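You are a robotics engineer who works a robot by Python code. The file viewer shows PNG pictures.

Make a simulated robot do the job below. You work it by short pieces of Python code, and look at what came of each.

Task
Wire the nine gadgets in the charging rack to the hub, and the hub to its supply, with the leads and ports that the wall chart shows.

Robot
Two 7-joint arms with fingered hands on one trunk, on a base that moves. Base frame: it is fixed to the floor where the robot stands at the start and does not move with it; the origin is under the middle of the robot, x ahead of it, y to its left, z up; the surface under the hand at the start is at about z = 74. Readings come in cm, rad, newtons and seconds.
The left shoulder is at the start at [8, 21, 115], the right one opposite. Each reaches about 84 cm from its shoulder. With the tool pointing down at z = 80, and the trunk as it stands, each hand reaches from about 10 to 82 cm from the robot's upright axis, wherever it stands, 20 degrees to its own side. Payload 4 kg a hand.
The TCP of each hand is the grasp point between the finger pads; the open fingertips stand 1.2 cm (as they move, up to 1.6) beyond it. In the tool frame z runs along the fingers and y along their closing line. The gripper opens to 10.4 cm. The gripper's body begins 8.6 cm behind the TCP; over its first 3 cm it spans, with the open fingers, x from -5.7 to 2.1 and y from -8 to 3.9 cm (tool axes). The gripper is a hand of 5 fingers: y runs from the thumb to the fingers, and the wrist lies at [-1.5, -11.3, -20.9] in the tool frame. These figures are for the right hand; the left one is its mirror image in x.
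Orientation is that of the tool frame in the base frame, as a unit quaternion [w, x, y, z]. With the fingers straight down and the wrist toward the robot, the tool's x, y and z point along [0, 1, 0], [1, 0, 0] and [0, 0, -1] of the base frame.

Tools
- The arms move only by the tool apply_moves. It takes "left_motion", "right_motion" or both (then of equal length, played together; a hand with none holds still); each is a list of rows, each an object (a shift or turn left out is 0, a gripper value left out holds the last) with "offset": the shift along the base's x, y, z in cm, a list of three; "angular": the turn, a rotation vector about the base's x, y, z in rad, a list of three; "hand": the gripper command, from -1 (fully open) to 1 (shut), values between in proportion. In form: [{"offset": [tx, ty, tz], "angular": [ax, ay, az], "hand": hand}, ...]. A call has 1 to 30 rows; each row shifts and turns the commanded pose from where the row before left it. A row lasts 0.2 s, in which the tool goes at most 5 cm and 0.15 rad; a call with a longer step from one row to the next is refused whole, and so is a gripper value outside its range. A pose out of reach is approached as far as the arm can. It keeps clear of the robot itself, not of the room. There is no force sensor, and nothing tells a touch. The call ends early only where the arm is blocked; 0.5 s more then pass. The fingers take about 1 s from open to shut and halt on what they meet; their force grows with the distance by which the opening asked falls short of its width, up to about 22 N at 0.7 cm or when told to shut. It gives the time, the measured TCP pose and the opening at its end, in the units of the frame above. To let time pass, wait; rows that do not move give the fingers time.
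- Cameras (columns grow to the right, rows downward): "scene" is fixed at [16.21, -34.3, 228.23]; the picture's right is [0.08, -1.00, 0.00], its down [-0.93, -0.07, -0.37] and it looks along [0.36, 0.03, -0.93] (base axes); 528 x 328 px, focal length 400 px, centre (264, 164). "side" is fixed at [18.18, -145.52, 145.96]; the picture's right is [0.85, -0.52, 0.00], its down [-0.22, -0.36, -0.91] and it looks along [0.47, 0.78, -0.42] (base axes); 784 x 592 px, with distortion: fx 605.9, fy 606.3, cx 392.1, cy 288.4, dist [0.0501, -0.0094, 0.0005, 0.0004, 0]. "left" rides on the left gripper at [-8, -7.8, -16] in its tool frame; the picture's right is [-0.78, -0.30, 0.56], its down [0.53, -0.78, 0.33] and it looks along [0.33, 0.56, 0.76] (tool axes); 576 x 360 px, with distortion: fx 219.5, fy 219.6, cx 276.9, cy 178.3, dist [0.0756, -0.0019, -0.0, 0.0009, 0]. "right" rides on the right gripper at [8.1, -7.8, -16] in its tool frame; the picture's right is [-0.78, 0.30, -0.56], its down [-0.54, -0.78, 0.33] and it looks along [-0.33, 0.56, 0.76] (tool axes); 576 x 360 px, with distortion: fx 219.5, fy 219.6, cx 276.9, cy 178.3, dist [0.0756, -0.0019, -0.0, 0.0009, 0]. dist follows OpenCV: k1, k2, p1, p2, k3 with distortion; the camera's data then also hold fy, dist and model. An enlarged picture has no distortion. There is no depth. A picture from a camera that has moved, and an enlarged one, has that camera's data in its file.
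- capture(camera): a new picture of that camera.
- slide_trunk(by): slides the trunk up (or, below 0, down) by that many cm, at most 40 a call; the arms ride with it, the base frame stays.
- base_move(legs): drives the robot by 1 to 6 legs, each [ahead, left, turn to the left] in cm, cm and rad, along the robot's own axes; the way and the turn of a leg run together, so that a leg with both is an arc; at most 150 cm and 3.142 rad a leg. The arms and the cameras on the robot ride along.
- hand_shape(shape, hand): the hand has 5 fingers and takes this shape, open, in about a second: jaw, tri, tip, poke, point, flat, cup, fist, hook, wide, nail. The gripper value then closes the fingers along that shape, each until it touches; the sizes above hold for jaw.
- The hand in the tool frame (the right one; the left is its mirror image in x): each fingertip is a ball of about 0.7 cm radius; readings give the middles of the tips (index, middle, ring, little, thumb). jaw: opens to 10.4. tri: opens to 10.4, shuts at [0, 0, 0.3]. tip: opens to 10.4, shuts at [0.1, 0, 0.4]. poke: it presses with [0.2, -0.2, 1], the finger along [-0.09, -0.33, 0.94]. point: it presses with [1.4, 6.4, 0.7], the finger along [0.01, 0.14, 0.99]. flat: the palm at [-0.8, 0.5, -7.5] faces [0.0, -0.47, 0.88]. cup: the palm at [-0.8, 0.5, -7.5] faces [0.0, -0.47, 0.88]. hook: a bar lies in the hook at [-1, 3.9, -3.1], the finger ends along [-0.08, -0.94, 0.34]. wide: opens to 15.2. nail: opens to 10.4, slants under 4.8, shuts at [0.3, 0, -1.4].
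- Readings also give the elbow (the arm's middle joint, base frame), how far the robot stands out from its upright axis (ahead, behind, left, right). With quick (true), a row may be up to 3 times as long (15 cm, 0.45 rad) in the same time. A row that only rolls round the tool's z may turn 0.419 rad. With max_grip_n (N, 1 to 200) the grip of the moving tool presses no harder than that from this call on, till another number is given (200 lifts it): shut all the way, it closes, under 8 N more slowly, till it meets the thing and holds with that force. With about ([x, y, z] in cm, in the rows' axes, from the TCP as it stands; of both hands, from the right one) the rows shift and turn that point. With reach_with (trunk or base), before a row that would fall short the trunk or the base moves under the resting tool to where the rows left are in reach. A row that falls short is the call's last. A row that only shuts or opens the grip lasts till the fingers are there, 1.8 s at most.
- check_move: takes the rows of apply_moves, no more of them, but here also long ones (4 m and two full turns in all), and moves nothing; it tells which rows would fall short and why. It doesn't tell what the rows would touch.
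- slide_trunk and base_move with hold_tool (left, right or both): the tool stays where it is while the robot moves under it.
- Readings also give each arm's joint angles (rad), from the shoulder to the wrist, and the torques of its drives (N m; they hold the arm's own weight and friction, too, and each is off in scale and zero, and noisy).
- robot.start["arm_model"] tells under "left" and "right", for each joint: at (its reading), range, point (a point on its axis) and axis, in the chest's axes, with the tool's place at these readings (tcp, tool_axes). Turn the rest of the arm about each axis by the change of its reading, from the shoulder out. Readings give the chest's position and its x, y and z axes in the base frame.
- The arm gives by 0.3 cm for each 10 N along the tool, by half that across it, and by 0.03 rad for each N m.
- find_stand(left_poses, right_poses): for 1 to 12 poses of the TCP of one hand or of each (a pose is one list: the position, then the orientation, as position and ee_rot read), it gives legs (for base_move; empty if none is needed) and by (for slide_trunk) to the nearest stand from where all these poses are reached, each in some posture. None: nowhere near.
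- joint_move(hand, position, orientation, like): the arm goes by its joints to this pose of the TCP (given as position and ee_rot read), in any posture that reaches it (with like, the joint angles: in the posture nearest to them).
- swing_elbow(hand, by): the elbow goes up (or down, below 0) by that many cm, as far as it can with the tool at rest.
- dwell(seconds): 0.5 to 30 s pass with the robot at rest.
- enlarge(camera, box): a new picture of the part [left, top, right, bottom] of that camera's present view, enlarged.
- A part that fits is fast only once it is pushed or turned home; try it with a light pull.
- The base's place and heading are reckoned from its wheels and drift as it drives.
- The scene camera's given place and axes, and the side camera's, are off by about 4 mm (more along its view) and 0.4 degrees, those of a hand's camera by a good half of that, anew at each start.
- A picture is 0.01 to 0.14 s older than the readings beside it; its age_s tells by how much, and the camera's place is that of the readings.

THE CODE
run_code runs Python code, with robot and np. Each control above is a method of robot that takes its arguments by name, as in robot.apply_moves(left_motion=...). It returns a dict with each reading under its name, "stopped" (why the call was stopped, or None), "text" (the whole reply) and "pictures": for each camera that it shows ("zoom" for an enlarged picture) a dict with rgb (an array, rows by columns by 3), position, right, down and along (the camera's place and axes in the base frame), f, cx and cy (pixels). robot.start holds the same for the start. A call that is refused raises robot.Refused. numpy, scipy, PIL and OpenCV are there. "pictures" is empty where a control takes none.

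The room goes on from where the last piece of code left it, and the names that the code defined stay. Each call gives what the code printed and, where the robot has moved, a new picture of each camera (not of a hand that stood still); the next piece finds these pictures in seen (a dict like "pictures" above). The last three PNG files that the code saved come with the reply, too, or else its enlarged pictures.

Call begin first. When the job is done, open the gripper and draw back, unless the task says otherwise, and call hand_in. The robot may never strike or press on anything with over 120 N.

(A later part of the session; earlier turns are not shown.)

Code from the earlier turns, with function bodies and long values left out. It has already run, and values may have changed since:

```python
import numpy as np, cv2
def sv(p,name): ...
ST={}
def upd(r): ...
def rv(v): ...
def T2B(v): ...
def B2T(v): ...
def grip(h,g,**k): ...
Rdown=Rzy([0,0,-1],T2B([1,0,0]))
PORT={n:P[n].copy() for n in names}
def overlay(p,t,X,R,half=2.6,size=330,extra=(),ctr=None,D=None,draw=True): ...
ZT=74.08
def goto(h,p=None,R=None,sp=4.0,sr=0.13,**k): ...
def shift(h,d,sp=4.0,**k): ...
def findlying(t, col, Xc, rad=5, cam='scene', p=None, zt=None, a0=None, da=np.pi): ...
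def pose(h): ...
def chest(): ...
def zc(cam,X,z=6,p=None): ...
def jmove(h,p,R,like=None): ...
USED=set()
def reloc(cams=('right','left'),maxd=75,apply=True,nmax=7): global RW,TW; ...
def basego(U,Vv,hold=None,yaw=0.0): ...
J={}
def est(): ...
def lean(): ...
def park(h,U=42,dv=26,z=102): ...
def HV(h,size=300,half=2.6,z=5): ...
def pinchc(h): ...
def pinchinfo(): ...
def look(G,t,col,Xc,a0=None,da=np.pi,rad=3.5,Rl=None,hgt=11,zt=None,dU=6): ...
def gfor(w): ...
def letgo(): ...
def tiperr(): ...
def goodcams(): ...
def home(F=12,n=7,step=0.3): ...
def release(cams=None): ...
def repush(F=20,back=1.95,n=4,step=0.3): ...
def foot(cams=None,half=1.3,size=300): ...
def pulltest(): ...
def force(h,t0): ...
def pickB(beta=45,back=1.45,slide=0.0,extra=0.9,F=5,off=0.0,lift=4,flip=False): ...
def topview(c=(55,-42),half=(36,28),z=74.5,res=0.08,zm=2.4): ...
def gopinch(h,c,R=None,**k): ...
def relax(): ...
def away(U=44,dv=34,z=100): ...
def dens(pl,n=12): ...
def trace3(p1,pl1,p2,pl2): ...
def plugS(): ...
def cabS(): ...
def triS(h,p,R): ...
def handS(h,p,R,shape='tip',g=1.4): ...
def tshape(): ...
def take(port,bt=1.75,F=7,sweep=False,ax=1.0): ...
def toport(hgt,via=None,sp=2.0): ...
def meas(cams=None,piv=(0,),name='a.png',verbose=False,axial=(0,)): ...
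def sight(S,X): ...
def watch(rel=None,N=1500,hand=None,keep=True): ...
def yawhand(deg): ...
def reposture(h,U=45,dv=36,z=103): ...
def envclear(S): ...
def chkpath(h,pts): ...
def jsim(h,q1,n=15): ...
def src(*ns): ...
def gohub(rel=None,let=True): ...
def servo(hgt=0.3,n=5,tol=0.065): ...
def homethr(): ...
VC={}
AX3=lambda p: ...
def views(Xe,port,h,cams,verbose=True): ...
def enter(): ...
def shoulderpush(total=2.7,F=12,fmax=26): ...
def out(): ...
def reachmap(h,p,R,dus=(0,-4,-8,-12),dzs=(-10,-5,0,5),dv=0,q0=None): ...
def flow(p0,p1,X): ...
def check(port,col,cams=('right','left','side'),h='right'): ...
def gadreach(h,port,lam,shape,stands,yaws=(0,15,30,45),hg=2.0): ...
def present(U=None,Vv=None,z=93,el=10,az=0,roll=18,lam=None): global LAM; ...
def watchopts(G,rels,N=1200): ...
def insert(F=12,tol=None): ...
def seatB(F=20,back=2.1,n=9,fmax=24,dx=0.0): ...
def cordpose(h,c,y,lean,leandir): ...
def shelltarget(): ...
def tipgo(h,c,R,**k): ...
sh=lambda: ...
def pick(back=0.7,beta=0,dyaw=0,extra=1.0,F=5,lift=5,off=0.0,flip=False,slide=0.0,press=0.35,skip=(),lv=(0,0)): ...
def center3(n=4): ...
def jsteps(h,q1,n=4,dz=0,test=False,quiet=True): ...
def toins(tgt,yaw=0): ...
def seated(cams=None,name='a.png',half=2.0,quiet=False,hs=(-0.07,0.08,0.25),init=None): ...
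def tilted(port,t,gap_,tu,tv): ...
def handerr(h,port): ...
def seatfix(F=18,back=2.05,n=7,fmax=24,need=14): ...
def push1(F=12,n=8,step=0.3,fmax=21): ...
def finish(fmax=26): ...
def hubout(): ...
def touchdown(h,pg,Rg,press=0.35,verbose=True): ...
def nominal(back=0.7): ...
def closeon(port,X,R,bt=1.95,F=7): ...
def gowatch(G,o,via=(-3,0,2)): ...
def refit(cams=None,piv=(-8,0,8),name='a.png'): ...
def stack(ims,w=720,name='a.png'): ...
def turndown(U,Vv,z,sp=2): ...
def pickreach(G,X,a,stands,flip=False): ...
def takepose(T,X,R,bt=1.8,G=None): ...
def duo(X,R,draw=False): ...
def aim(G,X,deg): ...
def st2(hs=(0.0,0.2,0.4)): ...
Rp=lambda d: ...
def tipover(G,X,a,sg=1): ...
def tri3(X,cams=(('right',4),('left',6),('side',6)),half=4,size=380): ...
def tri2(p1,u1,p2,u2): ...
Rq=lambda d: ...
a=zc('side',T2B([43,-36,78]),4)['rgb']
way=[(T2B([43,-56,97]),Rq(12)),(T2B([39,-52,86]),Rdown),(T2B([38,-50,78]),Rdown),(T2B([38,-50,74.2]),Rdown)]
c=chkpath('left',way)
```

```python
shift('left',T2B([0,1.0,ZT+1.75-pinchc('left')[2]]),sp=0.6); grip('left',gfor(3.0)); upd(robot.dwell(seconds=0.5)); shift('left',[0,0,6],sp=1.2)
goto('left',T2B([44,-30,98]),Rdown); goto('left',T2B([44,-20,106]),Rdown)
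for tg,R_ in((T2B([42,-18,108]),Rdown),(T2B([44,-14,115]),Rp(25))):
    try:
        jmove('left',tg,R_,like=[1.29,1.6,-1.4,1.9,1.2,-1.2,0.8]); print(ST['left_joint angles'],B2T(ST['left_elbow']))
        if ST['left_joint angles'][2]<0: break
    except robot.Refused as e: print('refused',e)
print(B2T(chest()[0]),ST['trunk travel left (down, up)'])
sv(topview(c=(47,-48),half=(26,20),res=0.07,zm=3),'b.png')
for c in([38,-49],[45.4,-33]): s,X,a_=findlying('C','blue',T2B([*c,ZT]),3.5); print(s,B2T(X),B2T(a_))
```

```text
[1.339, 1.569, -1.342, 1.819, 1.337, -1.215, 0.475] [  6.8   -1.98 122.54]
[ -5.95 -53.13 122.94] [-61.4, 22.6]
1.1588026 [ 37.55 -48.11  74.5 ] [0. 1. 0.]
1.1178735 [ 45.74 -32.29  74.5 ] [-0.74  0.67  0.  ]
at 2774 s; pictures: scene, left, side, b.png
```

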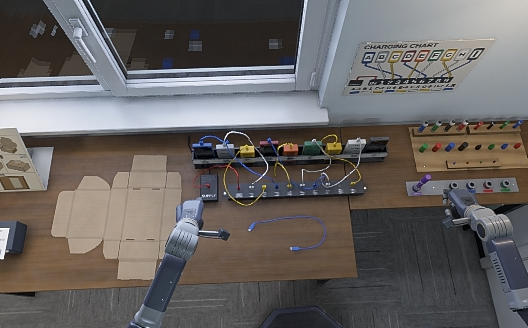

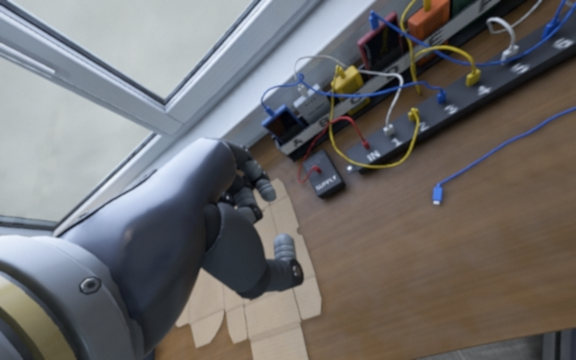

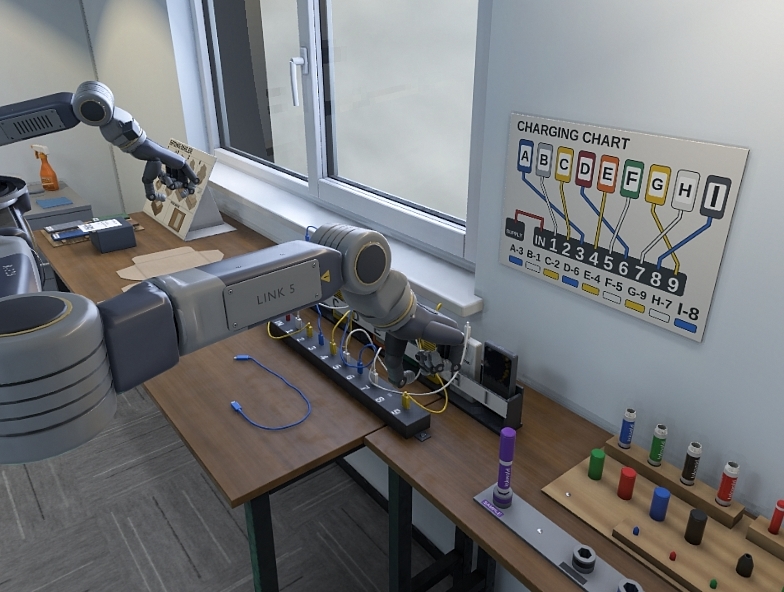

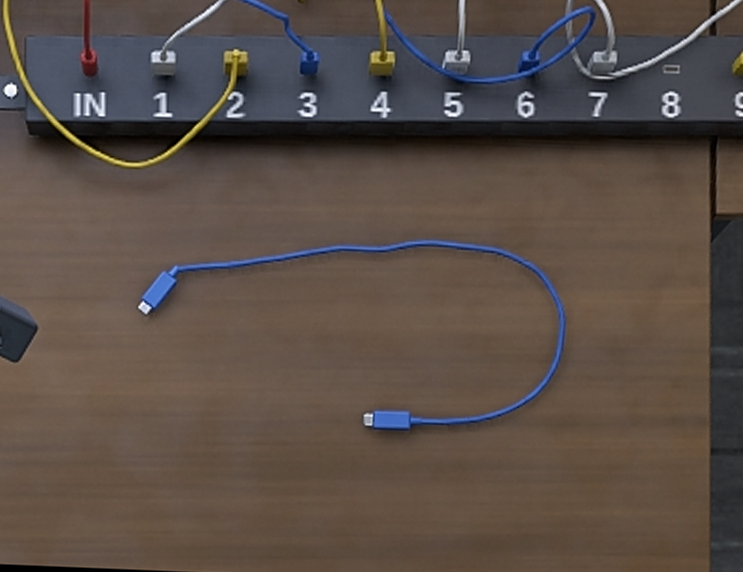

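```python
upd(robot.slide_trunk(by=-3,hold_tool='both'))
for lam in(0,6,12): gadreach('right','8',lam,'tip',[(-6,-53),(1,-55)],yaws=(0,))
im=look('left','C','blue',T2B([37.55,-48.1,ZT+.35]),a0=T2B([0,1,0]),da=0.5,rad=2.0); print(B2T(J['X']),B2T(J['R'][:,2]),ST['left_joint angles']); ims=[im]
im=pick(back=0.75,extra=0.8); ims.append(im)
if im is not None and ST['left_opening']>0.6:
    ims.append(present(U=43,Vv=-53,lam=6))
stack(ims,w=600)
```

```text
yaw 0 {'hub': 0.56, 'table': 3.83, 'rack': 5.37, 'table2': 5.44} plugs 1.7 [0.86, 0.71]
yaw 0 {'hub': 0.57, 'table': 3.84, 'rack': 5.37, 'table2': 5.43} plugs 1.2 [0.91, 0.77]
yaw 0 {'hub': 0.58, 'table': 3.85, 'rack': 5.37, 'table2': 5.43} plugs 0.7 [0.94, 0.82]
lying [ 37.75 -48.17  74.43] [ 0.03  1.   -0.  ] [118.]
coarse 1.18
[ 37.75 -48.17  74.43] [ 0.03  1.   -0.  ] [0.653, 1.311, -1.909, 1.775, 0.571, -1.121, 1.415]
clear {'hub': 14.52, 'rack': 28.62, 'sup': 29.12, 'E': 29.94}
corr [-0.01 -0.01  0.  ] [64.]
down [-0.06  0.1  -0.09] [0.65, 0.69]
opening 0.77 [-0.41, 0.94, -1.28] [-0.34, -1.33, -1.55]
open 0.79 T [1.363, 1.367, -1.686, 1.698, 2.056, -0.97, 1.627]
gfit [53. 34.] [ 43.01 -52.76  93.15] axis [ 0.05  1.   -0.05] pinch at [-0.07  0.22 -0.75] off [-0.11 -0.1 ]
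at 2798 s; pictures: scene, right, left, side, a.png
```

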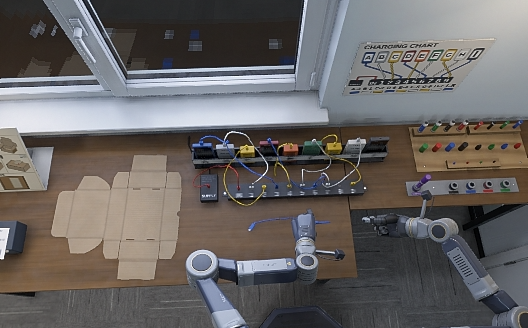

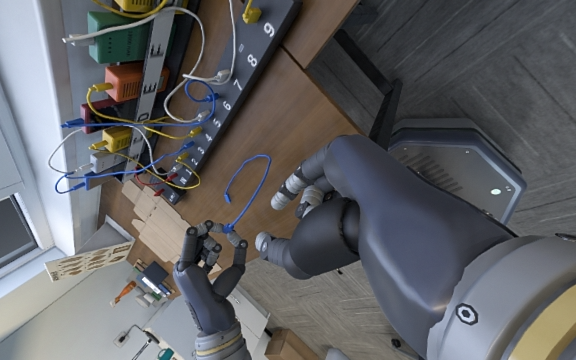

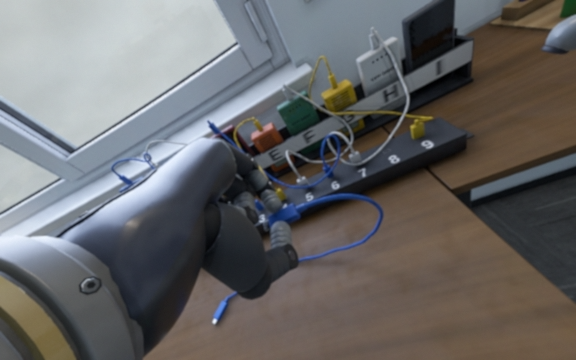

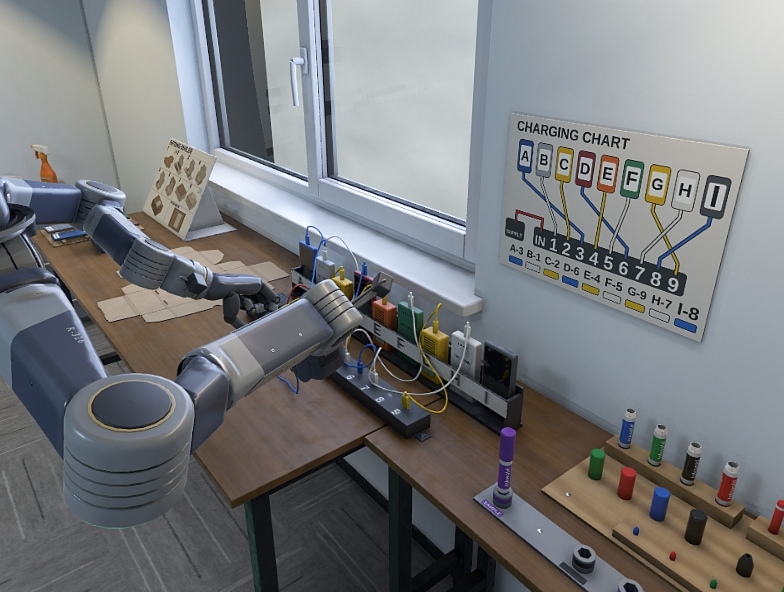

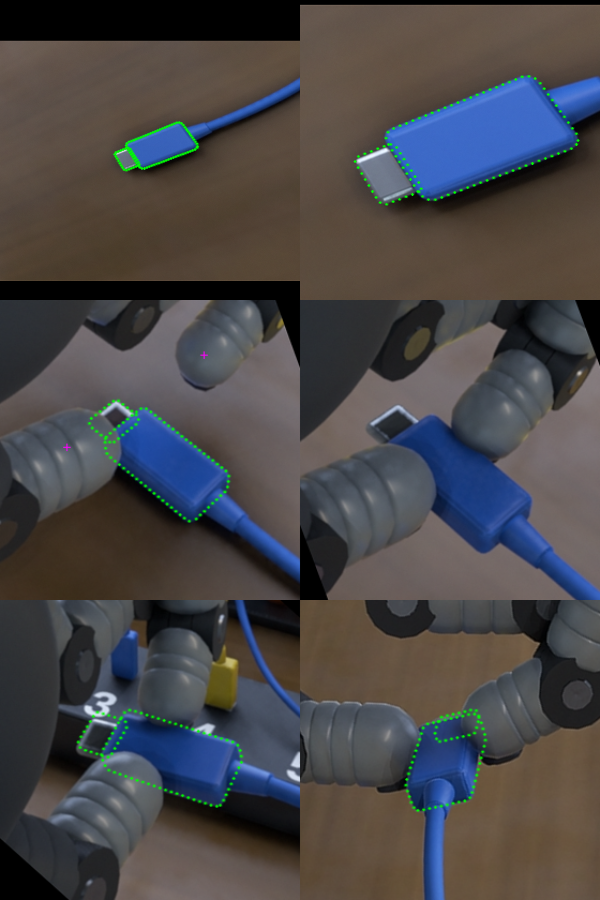

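```python
im=take('8',bt=2.0,sweep=True,ax=1.0)
if im is not None: sv(im,'a.png')
print('h' in J, ST['right_joint angles'])
```

```text
gap 0.43 0.6 every row is in reach
gfit [62. 39.] [ 42.94 -52.83  92.96] axis [-0.01  1.   -0.02] pinch at [-0.15  0.32 -0.64] off [ 0.07 -0.2 ]
T 0.25 [[0.06, 0.76, 0.38], [-0.87, -0.37, -5.5]] [-0.04, -0.9, 0.38]
True [1.007, 1.136, -1.808, 1.649, 1.857, -0.635, 1.854]
at 2806 s; pictures: scene, right, side, a.png
```

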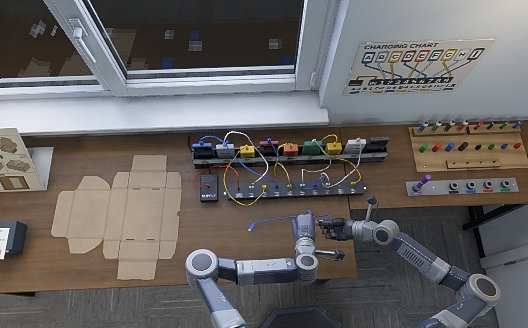

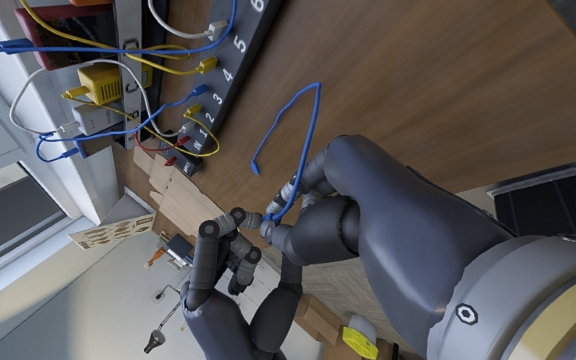

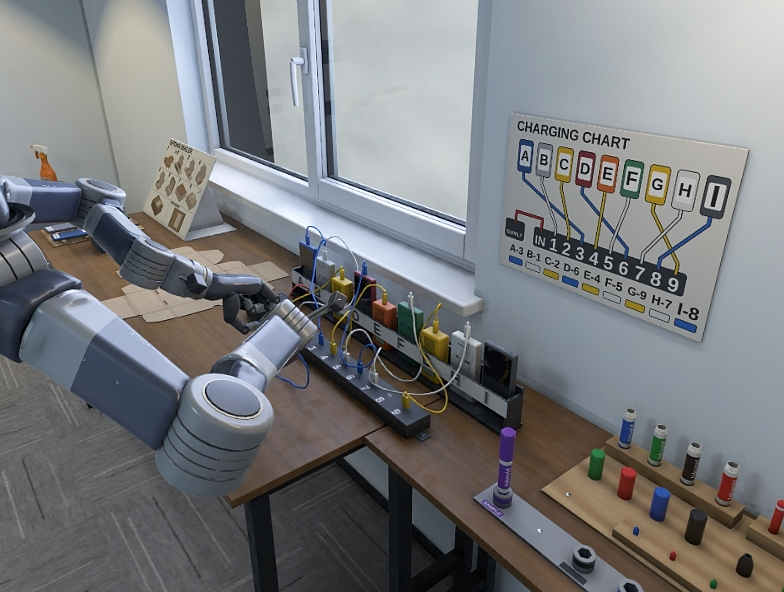

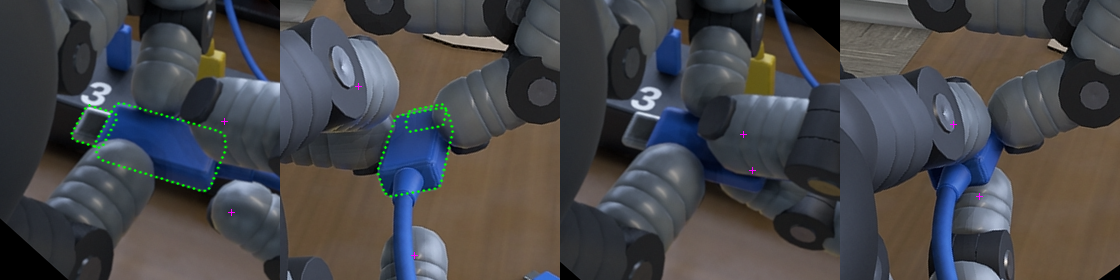

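```python
letgo(); VC.clear(); J['yaw']=0
if turndown(48,-64,92):
    print(toport(4,via=[-9,0,3]),toport(3.2,via=[-5,0,0]))
    watch(rel=[-25,16,14]); toport(3,sp=1); toport(1.8,sp=0.6); J['cams']=('right','left','side','scene'); a=meas(piv=(-12,0,12),verbose=True,name=None); pinchinfo(); print(ST['right_joint angles'])
    X=PORT['8']+[0,0,3]; stack([a,np.hstack([overlay(zc(c,X,z),J['t'],J['X'],J['R'],half=8,size=380,draw=False,ctr=X) for c,z in(('right',2),('left',2.5),('side',6))])],w=1120)
```

```text
T open 0.16
[0.656, 1.738, -1.995, 1.759, 0.948, -0.846, 1.529] [ 21.37 -93.52 125.84]
True True
watch cam at [-24.99  16.9   15.53] [ 27.28 -18.81 113.52]
  right [('8', [-0.15, -0.08, -0.03], 192)]
  left [('8', [-0.03, -0.2, 0.16], 176)]
[32. 82. 69.  8.] [] lean 5.8 tip-port [-0.22 -0.04  1.62] tilt(U,V) [-3.3 -2. ] yaw 8.3
tips tool [0.22, 0.76, 0.36] [-0.07, -0.92, 0.33] in plug [-0.03 -0.95 -2.06] [ 0.03  0.75 -1.96]
[0.466, 1.47, -2.108, 1.04, 1.21, -0.524, 1.03]
at 2824 s; pictures: scene, right, left, side, a.png
```

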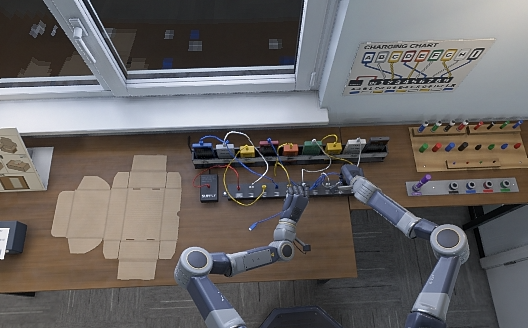

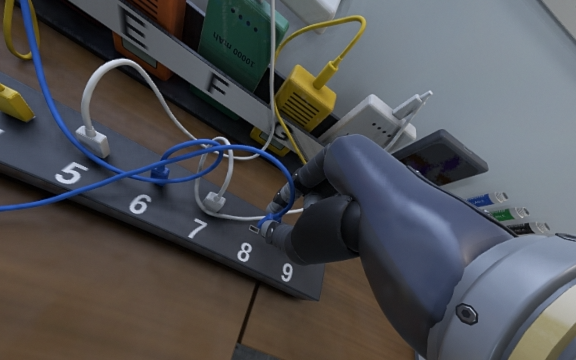

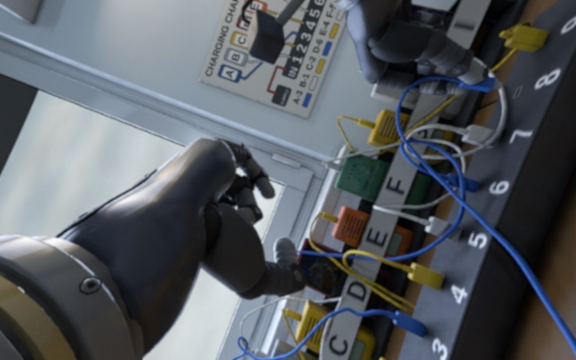

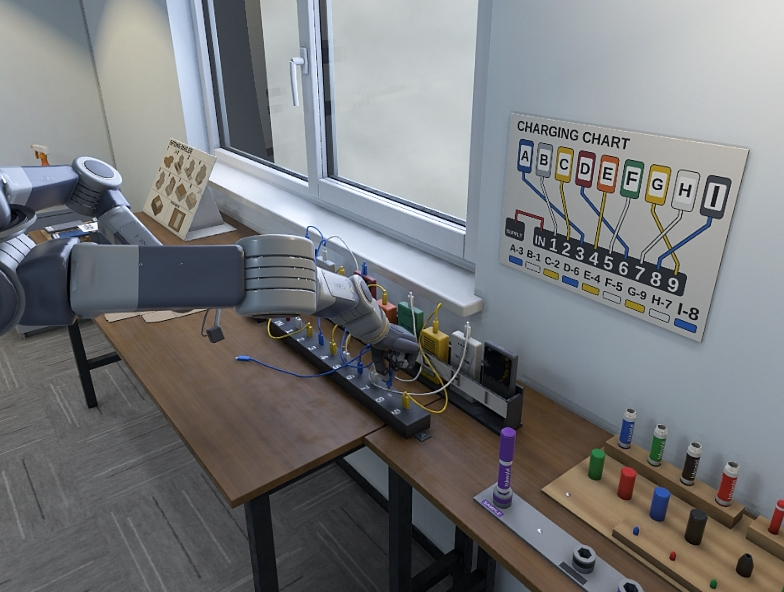

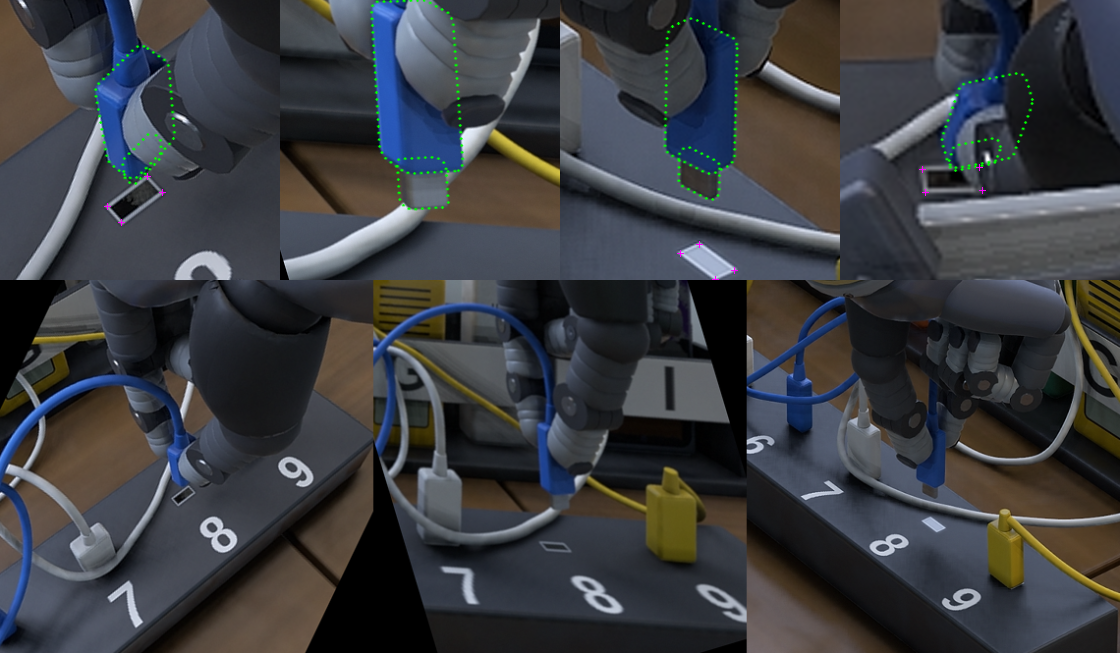

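```python
ok=insert(F=12)
```

```text
[33. 74. 64.] [] lean 8.2 tip-port [-0.02 -0.1   0.13] tilt(U,V) [-0.5 -0.1] yaw 0.6
[33. 81. 63.] [] lean 8.2 tip-port [ 0.02 -0.06  0.35] tilt(U,V) [-0.5 -0.2] yaw 0.7
[34. 80. 63.] [] lean 8.2 tip-port [ 0.09 -0.07  0.14] tilt(U,V) [-0.5 -0.2] yaw 0.6
[32. 70. 65.] [] lean 8.2 tip-port [-0.07  0.11  0.15] tilt(U,V) [-0.6  0.1] yaw 0.1
[30. 59. 45.] [] lean 8.3 tip-port [-0.    0.08 -0.13] tilt(U,V) [-2.3 -0.2] yaw 0.7
[30. 59. 43.] [] lean 8.5 tip-port [-0.    0.06 -0.18] tilt(U,V) [-2.2 -1.5] yaw 1.1
   gap 0.47 f [  1.7  -0.8 -10.3] pinch [-0.   -0.2  -1.95]
[33. 53. 36.] [] lean 8.5 tip-port [-0.01  0.04 -0.33] tilt(U,V) [-1.3 -1.8] yaw 1.1
   gap 0.32 f [  1.   -0.6 -11. ] pinch [ 0.04  0.03 -1.91]
[30. 52. 37.] [] lean 8.5 tip-port [-0.01  0.02 -0.37] tilt(U,V) [-4.3 -5.2] yaw 2.8
   gap 0.28 f [  1.   -1.5 -12.5] pinch [ 0.17  0.07 -1.7 ]
[29. 42. 30.] [] lean 8.6 tip-port [-0.  -0.  -0.7] tilt(U,V) [0.3 0.3] yaw -2.1
   gap -0.05 f [ -1.9  -2.4 -11. ] pinch [-0.09 -0.04 -1.77]
[30. 41. 29.] [] lean 8.7 tip-port [-0.01  0.01 -0.7 ] tilt(U,V) [-0.3  0.3] yaw -3.4
   gap -0.05 f [  2.4  -1.9 -15.4] pinch [-0.06 -0.03 -1.73]
seated: gap -0.04 [47. 58. 55.] tip-port [-0.01  0.01 -0.69] tilt(U,V) [-0.1  0.6] yaw -3.8
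insert True
at 2835 s; pictures: scene, right, side, a.png
```

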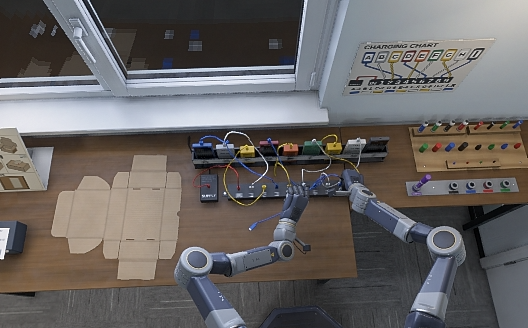

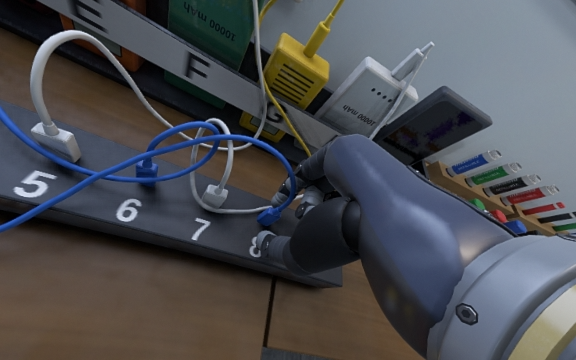

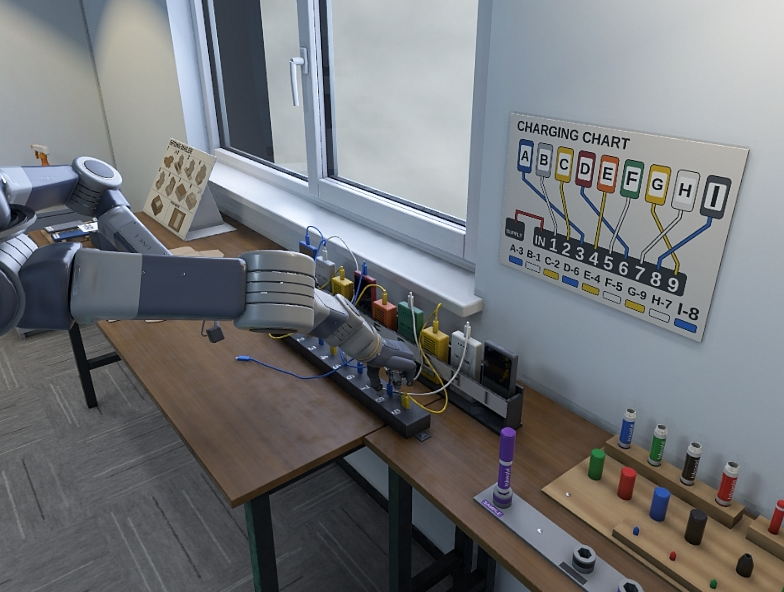

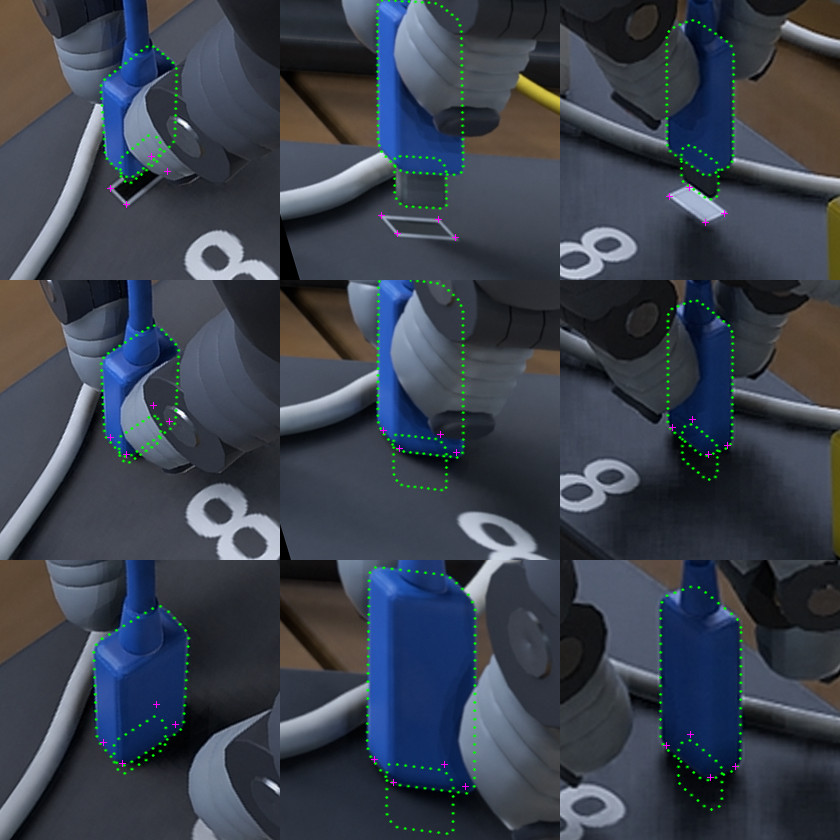

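```python
for d,sp in(([0,-0.6,2.2],1),([-0.3,-1.5,2.2],1),([-2,-1.5,2.5],1.5),([-4,-1,3],2)): shift('right',T2B(d),sp=sp)
im=seated(name='a.png'); USED.add('8'); shift('right',T2B([-6,-4,8]),sp=3)
shift('left',T2B([-6,8,8]),sp=3); park('left',U=42,dv=34); park('right',U=42,dv=28); print(ST['left_joint angles'],ST['right_joint angles'])
sv(topview(c=(52,-54),half=(26,20),res=0.06,zm=3.2),'b.png')
s,X,a_=findlying('C','blue',T2B([46,-35,ZT]),6); print(s,B2T(X),B2T(a_)); pickreach('left',X,a_,[(-6,-53),(1,-62),(1,-68)])
```

```text
seated: gap -0.03 [43. 73. 53.] tip-port [-0.02 -0.   -0.68] tilt(U,V) [-0.4  0.4] yaw -3.2
[1.302, 1.36, -1.318, 1.869, 1.136, -1.297, 0.482] [1.353, 1.618, -1.511, 1.983, 1.206, -1.101, 0.757]
1.1484776 [ 45.89 -32.64  74.5 ] [-0.67  0.74  0.  ]
(-6, -53) [0.73, 0.52] [-0.03  0.29 -0.3   1.32 -0.48 -1.28  1.1 ]
(1, -62) [0.86, 0.6] [ 0.26  0.02 -0.26  1.61 -0.44 -1.15  0.79]
(1, -68) [0.94, 0.67] [ 0.38  0.05 -0.18  1.58 -0.33 -1.07  0.58]
at 2848 s; pictures: scene, right, left, side, a.png, b.png
```

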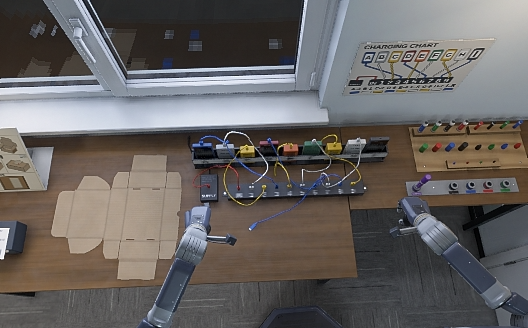

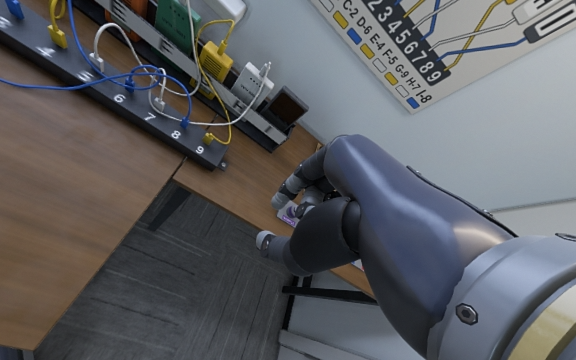

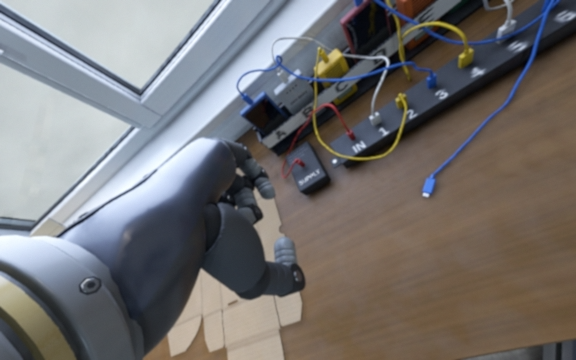

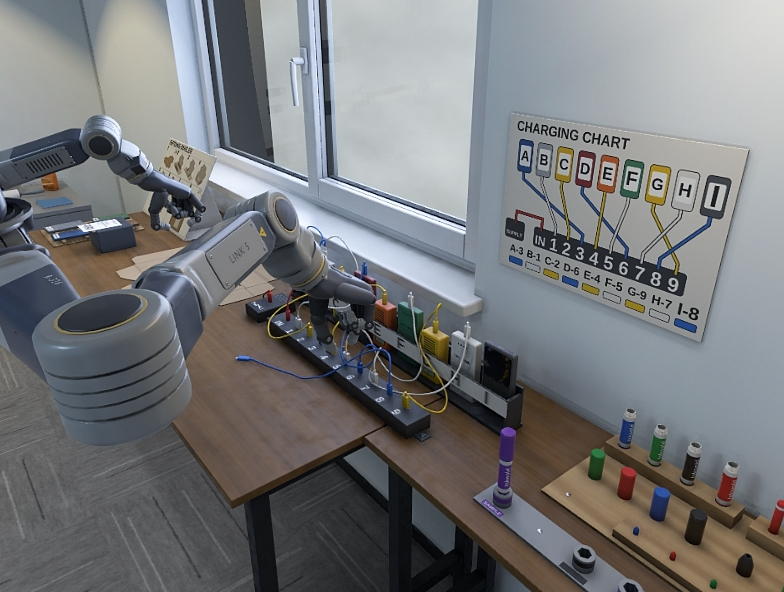

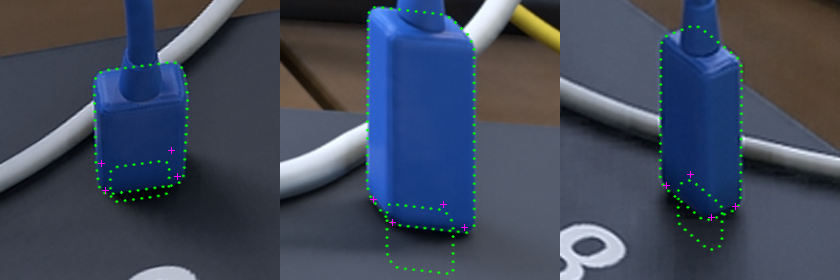

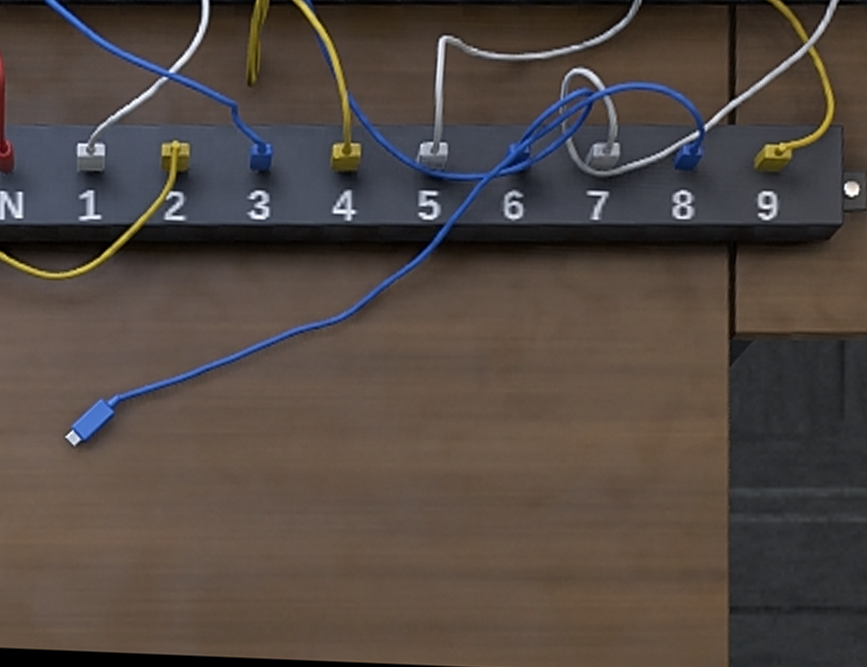

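```python
basego(0.8,-68); reloc()
im=look('left','C','blue',X,a0=a_,da=0.5,rad=2.0,Rl=rv([0,0,0.35])@Rdown,dU=2); print(B2T(J['X']),B2T(J['R'][:,2]),ST['left_joint angles']); ims=[im]
im=pick(back=0.75,extra=0.8,lv=(0.5,-2)); ims.append(im)
if im is not None and ST['left_opening']>0.6:
    shift('left',T2B([0,-6,7]),sp=2); ims.append(present(U=49,Vv=-64,lam=20))
stack(ims,w=600)
```

```text
base [  1.05 -67.6   -0.  ] None
reloc: too few [('right', 'I', array([ 84.66, -74.21,  89.72]), 216.05503845214844)]
lying [ 46.21 -32.81  74.43] [-0.67  0.74 -0.  ] [111.]
coarse 1.17
[ 46.21 -32.81  74.43] [-0.67  0.74 -0.  ] [1.553, 1.005, -1.653, 1.716, 0.628, -1.035, 0.641]
clear {'hub': 6.76, 'sup': 11.42, 'rack': 20.86, 'C': 22.17}
corr [-0.02  0.18  0.  ] [71.]
down [-0.09  0.02 -0.25] [0.55, 0.68]
opening 0.85 [-0.42, 1.16, -1.39] [-0.16, -1.29, -1.63]
open 0.9 T [1.531, 1.005, -1.688, 2.033, 1.487, -0.922, 2.079]
gfit [61. 33.] [ 49.16 -63.78  93.19] axis [ 0.06  0.99 -0.13] pinch at [ 0.    0.08 -0.67] off [ 0.   -0.09]
at 2872 s; pictures: scene, right, left, side, a.png
```

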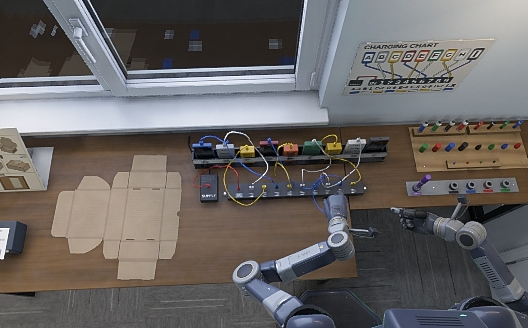

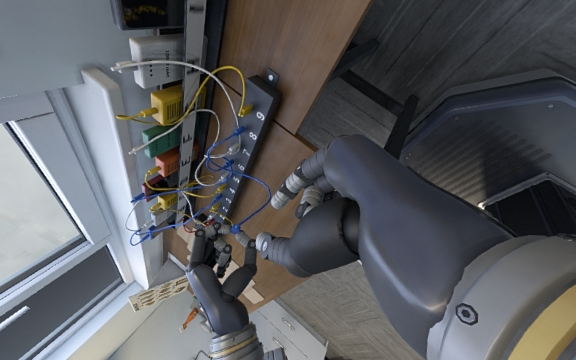

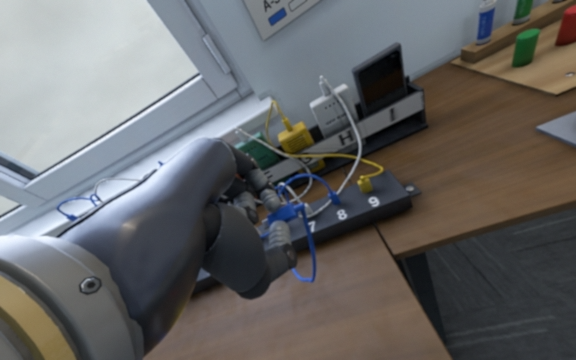

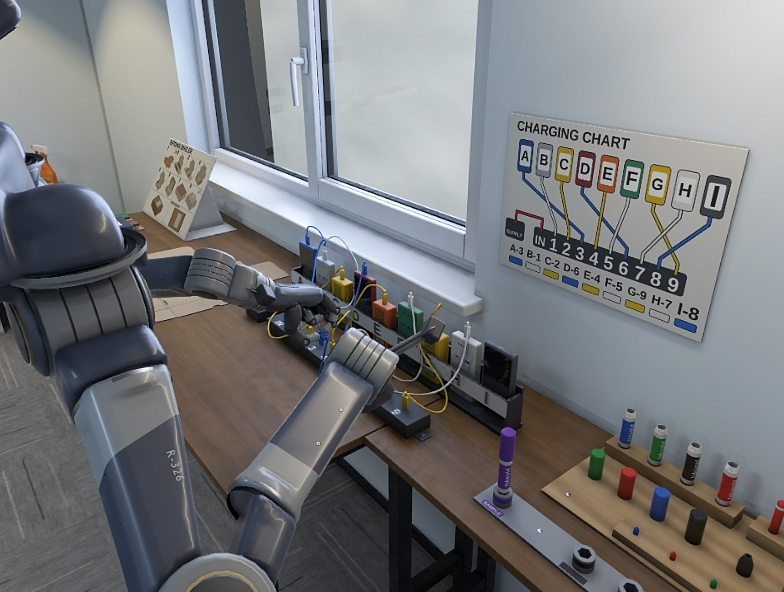

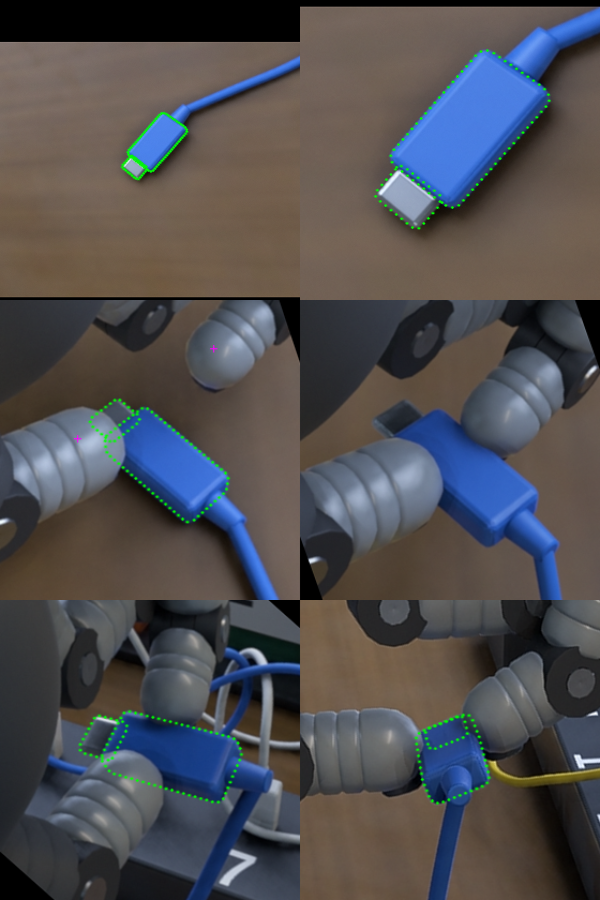

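```python
im=take('I',bt=2.0,sweep=True,ax=0.35)
if im is None: im=take('I',bt=2.0,sweep=True,ax=0.7)
if im is not None: sv(im,'a.png')
print('h' in J, ST['right_joint angles'])
```

```text
gap 0.55 -0.06 every row is in reach
gap 0.55 0.29 every row is in reach
gfit [37. 31.] [ 48.97 -63.81  93.19] axis [-0.02  0.99 -0.16] pinch at [-0.07  0.19 -0.54] off [-0.07 -0.09]
T 0.0 [[0.09, 0.95, 0.53], [-0.83, -0.45, -5.52]] [-0.12, -0.68, 0.39]
True [1.047, 0.543, -1.567, 1.861, 0.871, -0.881, 2.238]
at 2881 s; pictures: scene, right, side, a.png
```

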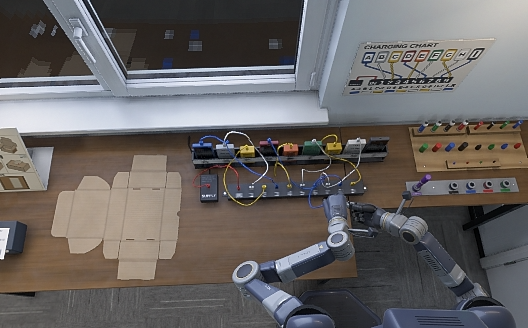

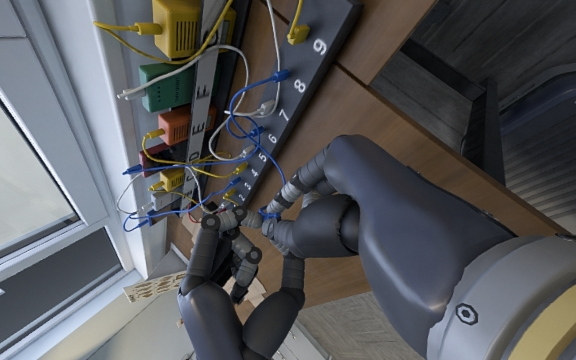

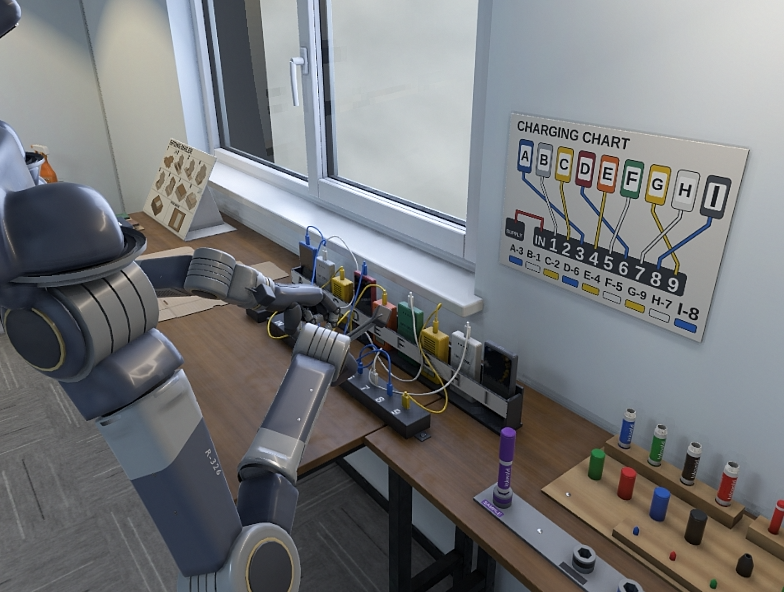

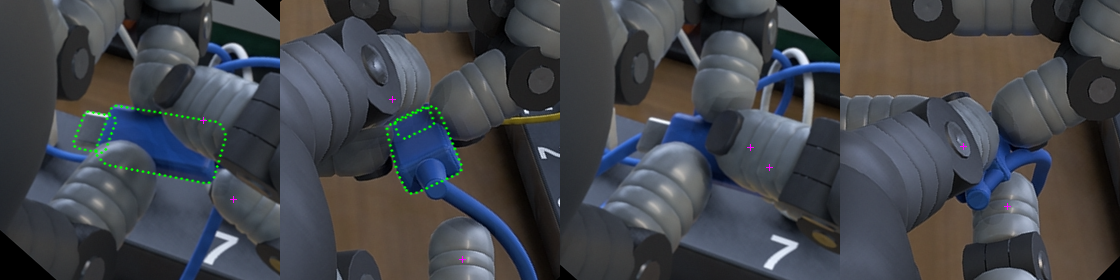

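```python
letgo(); VC.clear(); J['yaw']=0; X,R=est()
r_=np.hstack([overlay(zc(c,X,z),J['t'],X,R,half=4,size=380,draw=False,ctr=X-R[:,2]) for c,z in(('right',3),('left',4),('scene',6))])
if turndown(54,-73,99):
    print(toport(7,via=[-8,2,0]),toport(7),toport(3.5,sp=1)); print(ST['right_joint angles'],B2T(ST['right_elbow']),lean())
    watch(rel=[-27,12,12]); toport(2.2,sp=1); J['cams']=('right','left','side','scene'); a=meas(piv=(-12,0,12),verbose=True,name=None); pinchinfo()
    X=PORT['I']+[0,0,2]; stack([r_,a,np.hstack([overlay(zc(c,X,z),J['t'],J['X'],J['R'],half=8,size=380,draw=False,ctr=X) for c,z in(('right',2),('left',2.5),('side',6))])],w=1000)
```

```text
T open 0.0
[0.691, 1.4, -1.513, 1.798, 0.939, -1.108, 1.3] [  24.92 -110.49  115.19]
True True True
[0.394, 1.391, -1.304, 0.682, 1.389, -0.881, 0.332] [  30.39 -103.45  114.19] 19.9
watch cam at [-28.    12.89  13.32] [ 31.87 -34.73 107.  ]
  right [('I', [0.05, 0.16, 0.0], 118)]
  left [('I', [0.06, 0.01, 0.12], 92)]
[18. 82. 72. 18.] [] lean 19.9 tip-port [0.24 0.14 2.13] tilt(U,V) [0.2 3.5] yaw 9.5
tips tool [0.09, 0.95, 0.53] [-0.1, -0.65, 0.32] in plug [ 0.   -0.76 -2.18] [-0.03  0.86 -2.33]
at 2898 s; pictures: scene, right, left, side, a.png
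```

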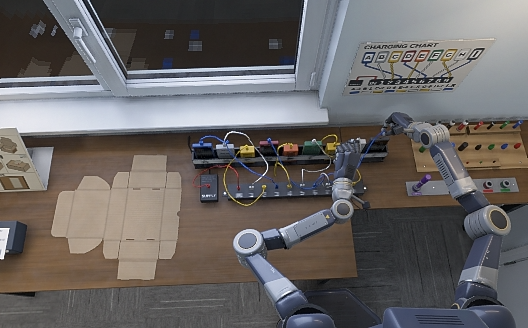

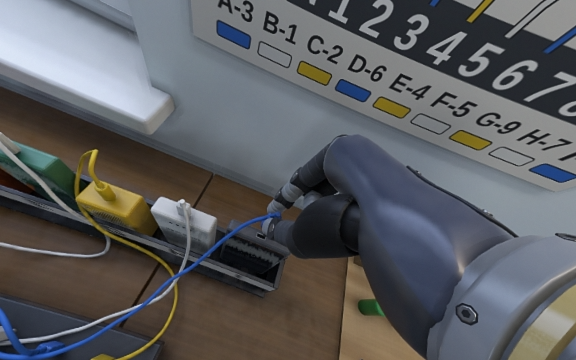

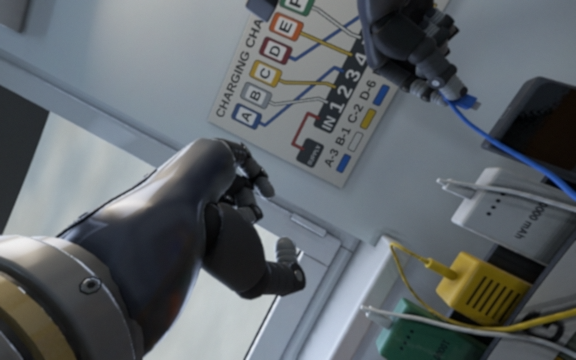

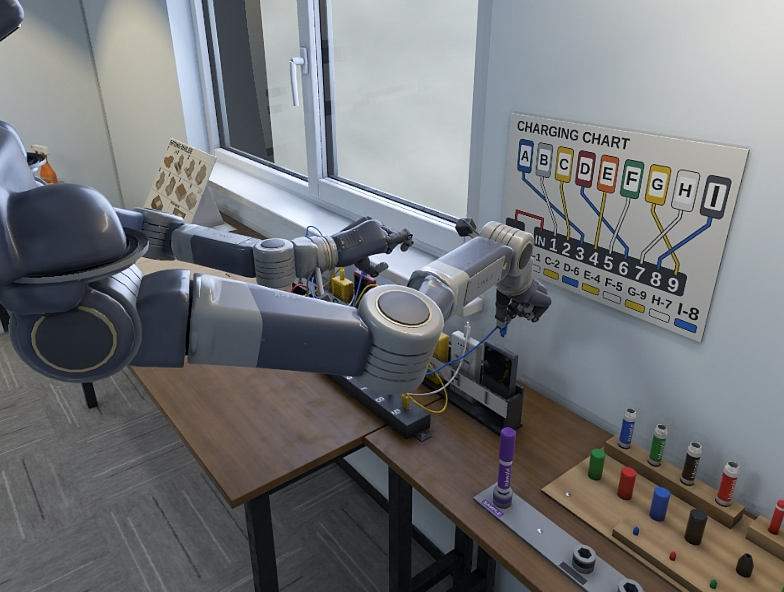

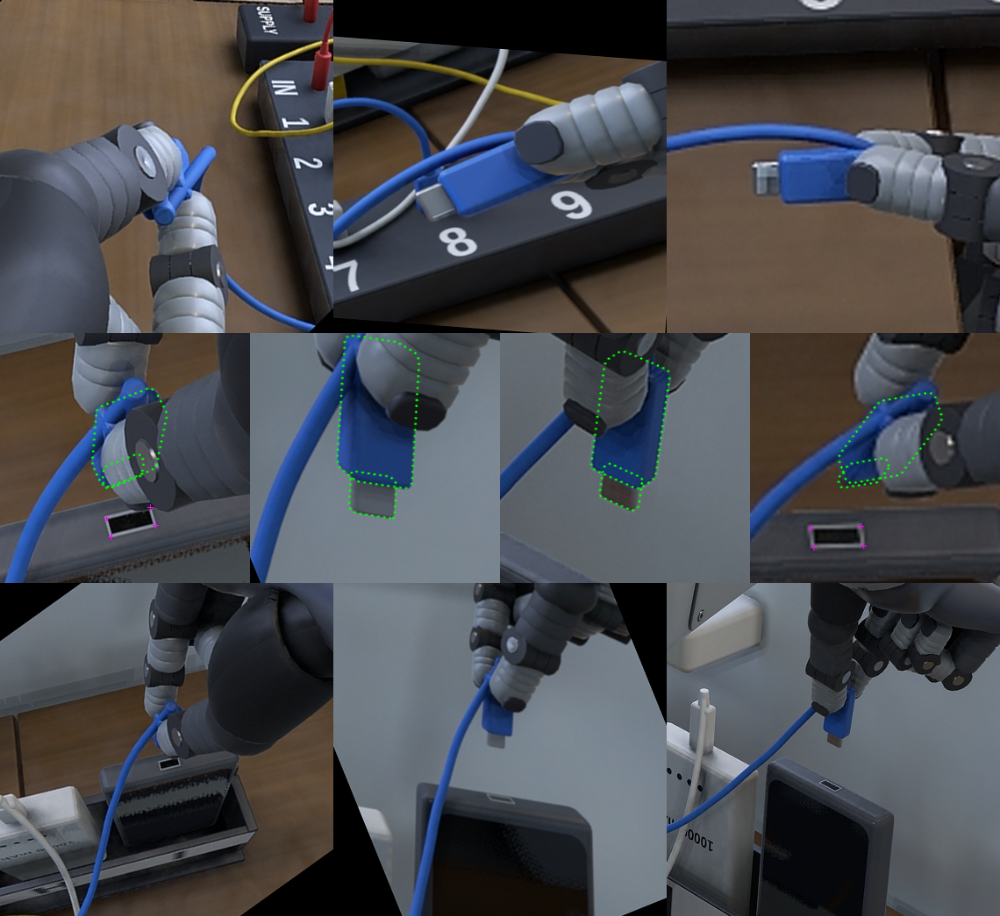

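```python
ok=insert(F=12)
```

```text
[17. 84. 69. 18.] ['nocorr'] lean 16.1 tip-port [0.08 0.18 0.28] tilt(U,V) [-0.5 -0.3] yaw -3.5
[18. 83. 70. 17.] ['nocorr'] lean 16.8 tip-port [-0.01 -0.02  0.28] tilt(U,V) [0.2 0.1] yaw -0.3
[18. 83. 66. 18.] ['nocorr'] lean 16.8 tip-port [ 0.05 -0.06  0.2 ] tilt(U,V) [0.3 0.2] yaw -0.8
[10. 56. 58.  7.] ['nocorr'] lean 16.8 tip-port [ 0.   -0.03 -0.11] tilt(U,V) [ 0.1 -2.9] yaw -1.8
insert False
at 2902 s; pictures: scene, right, side, a.png
```

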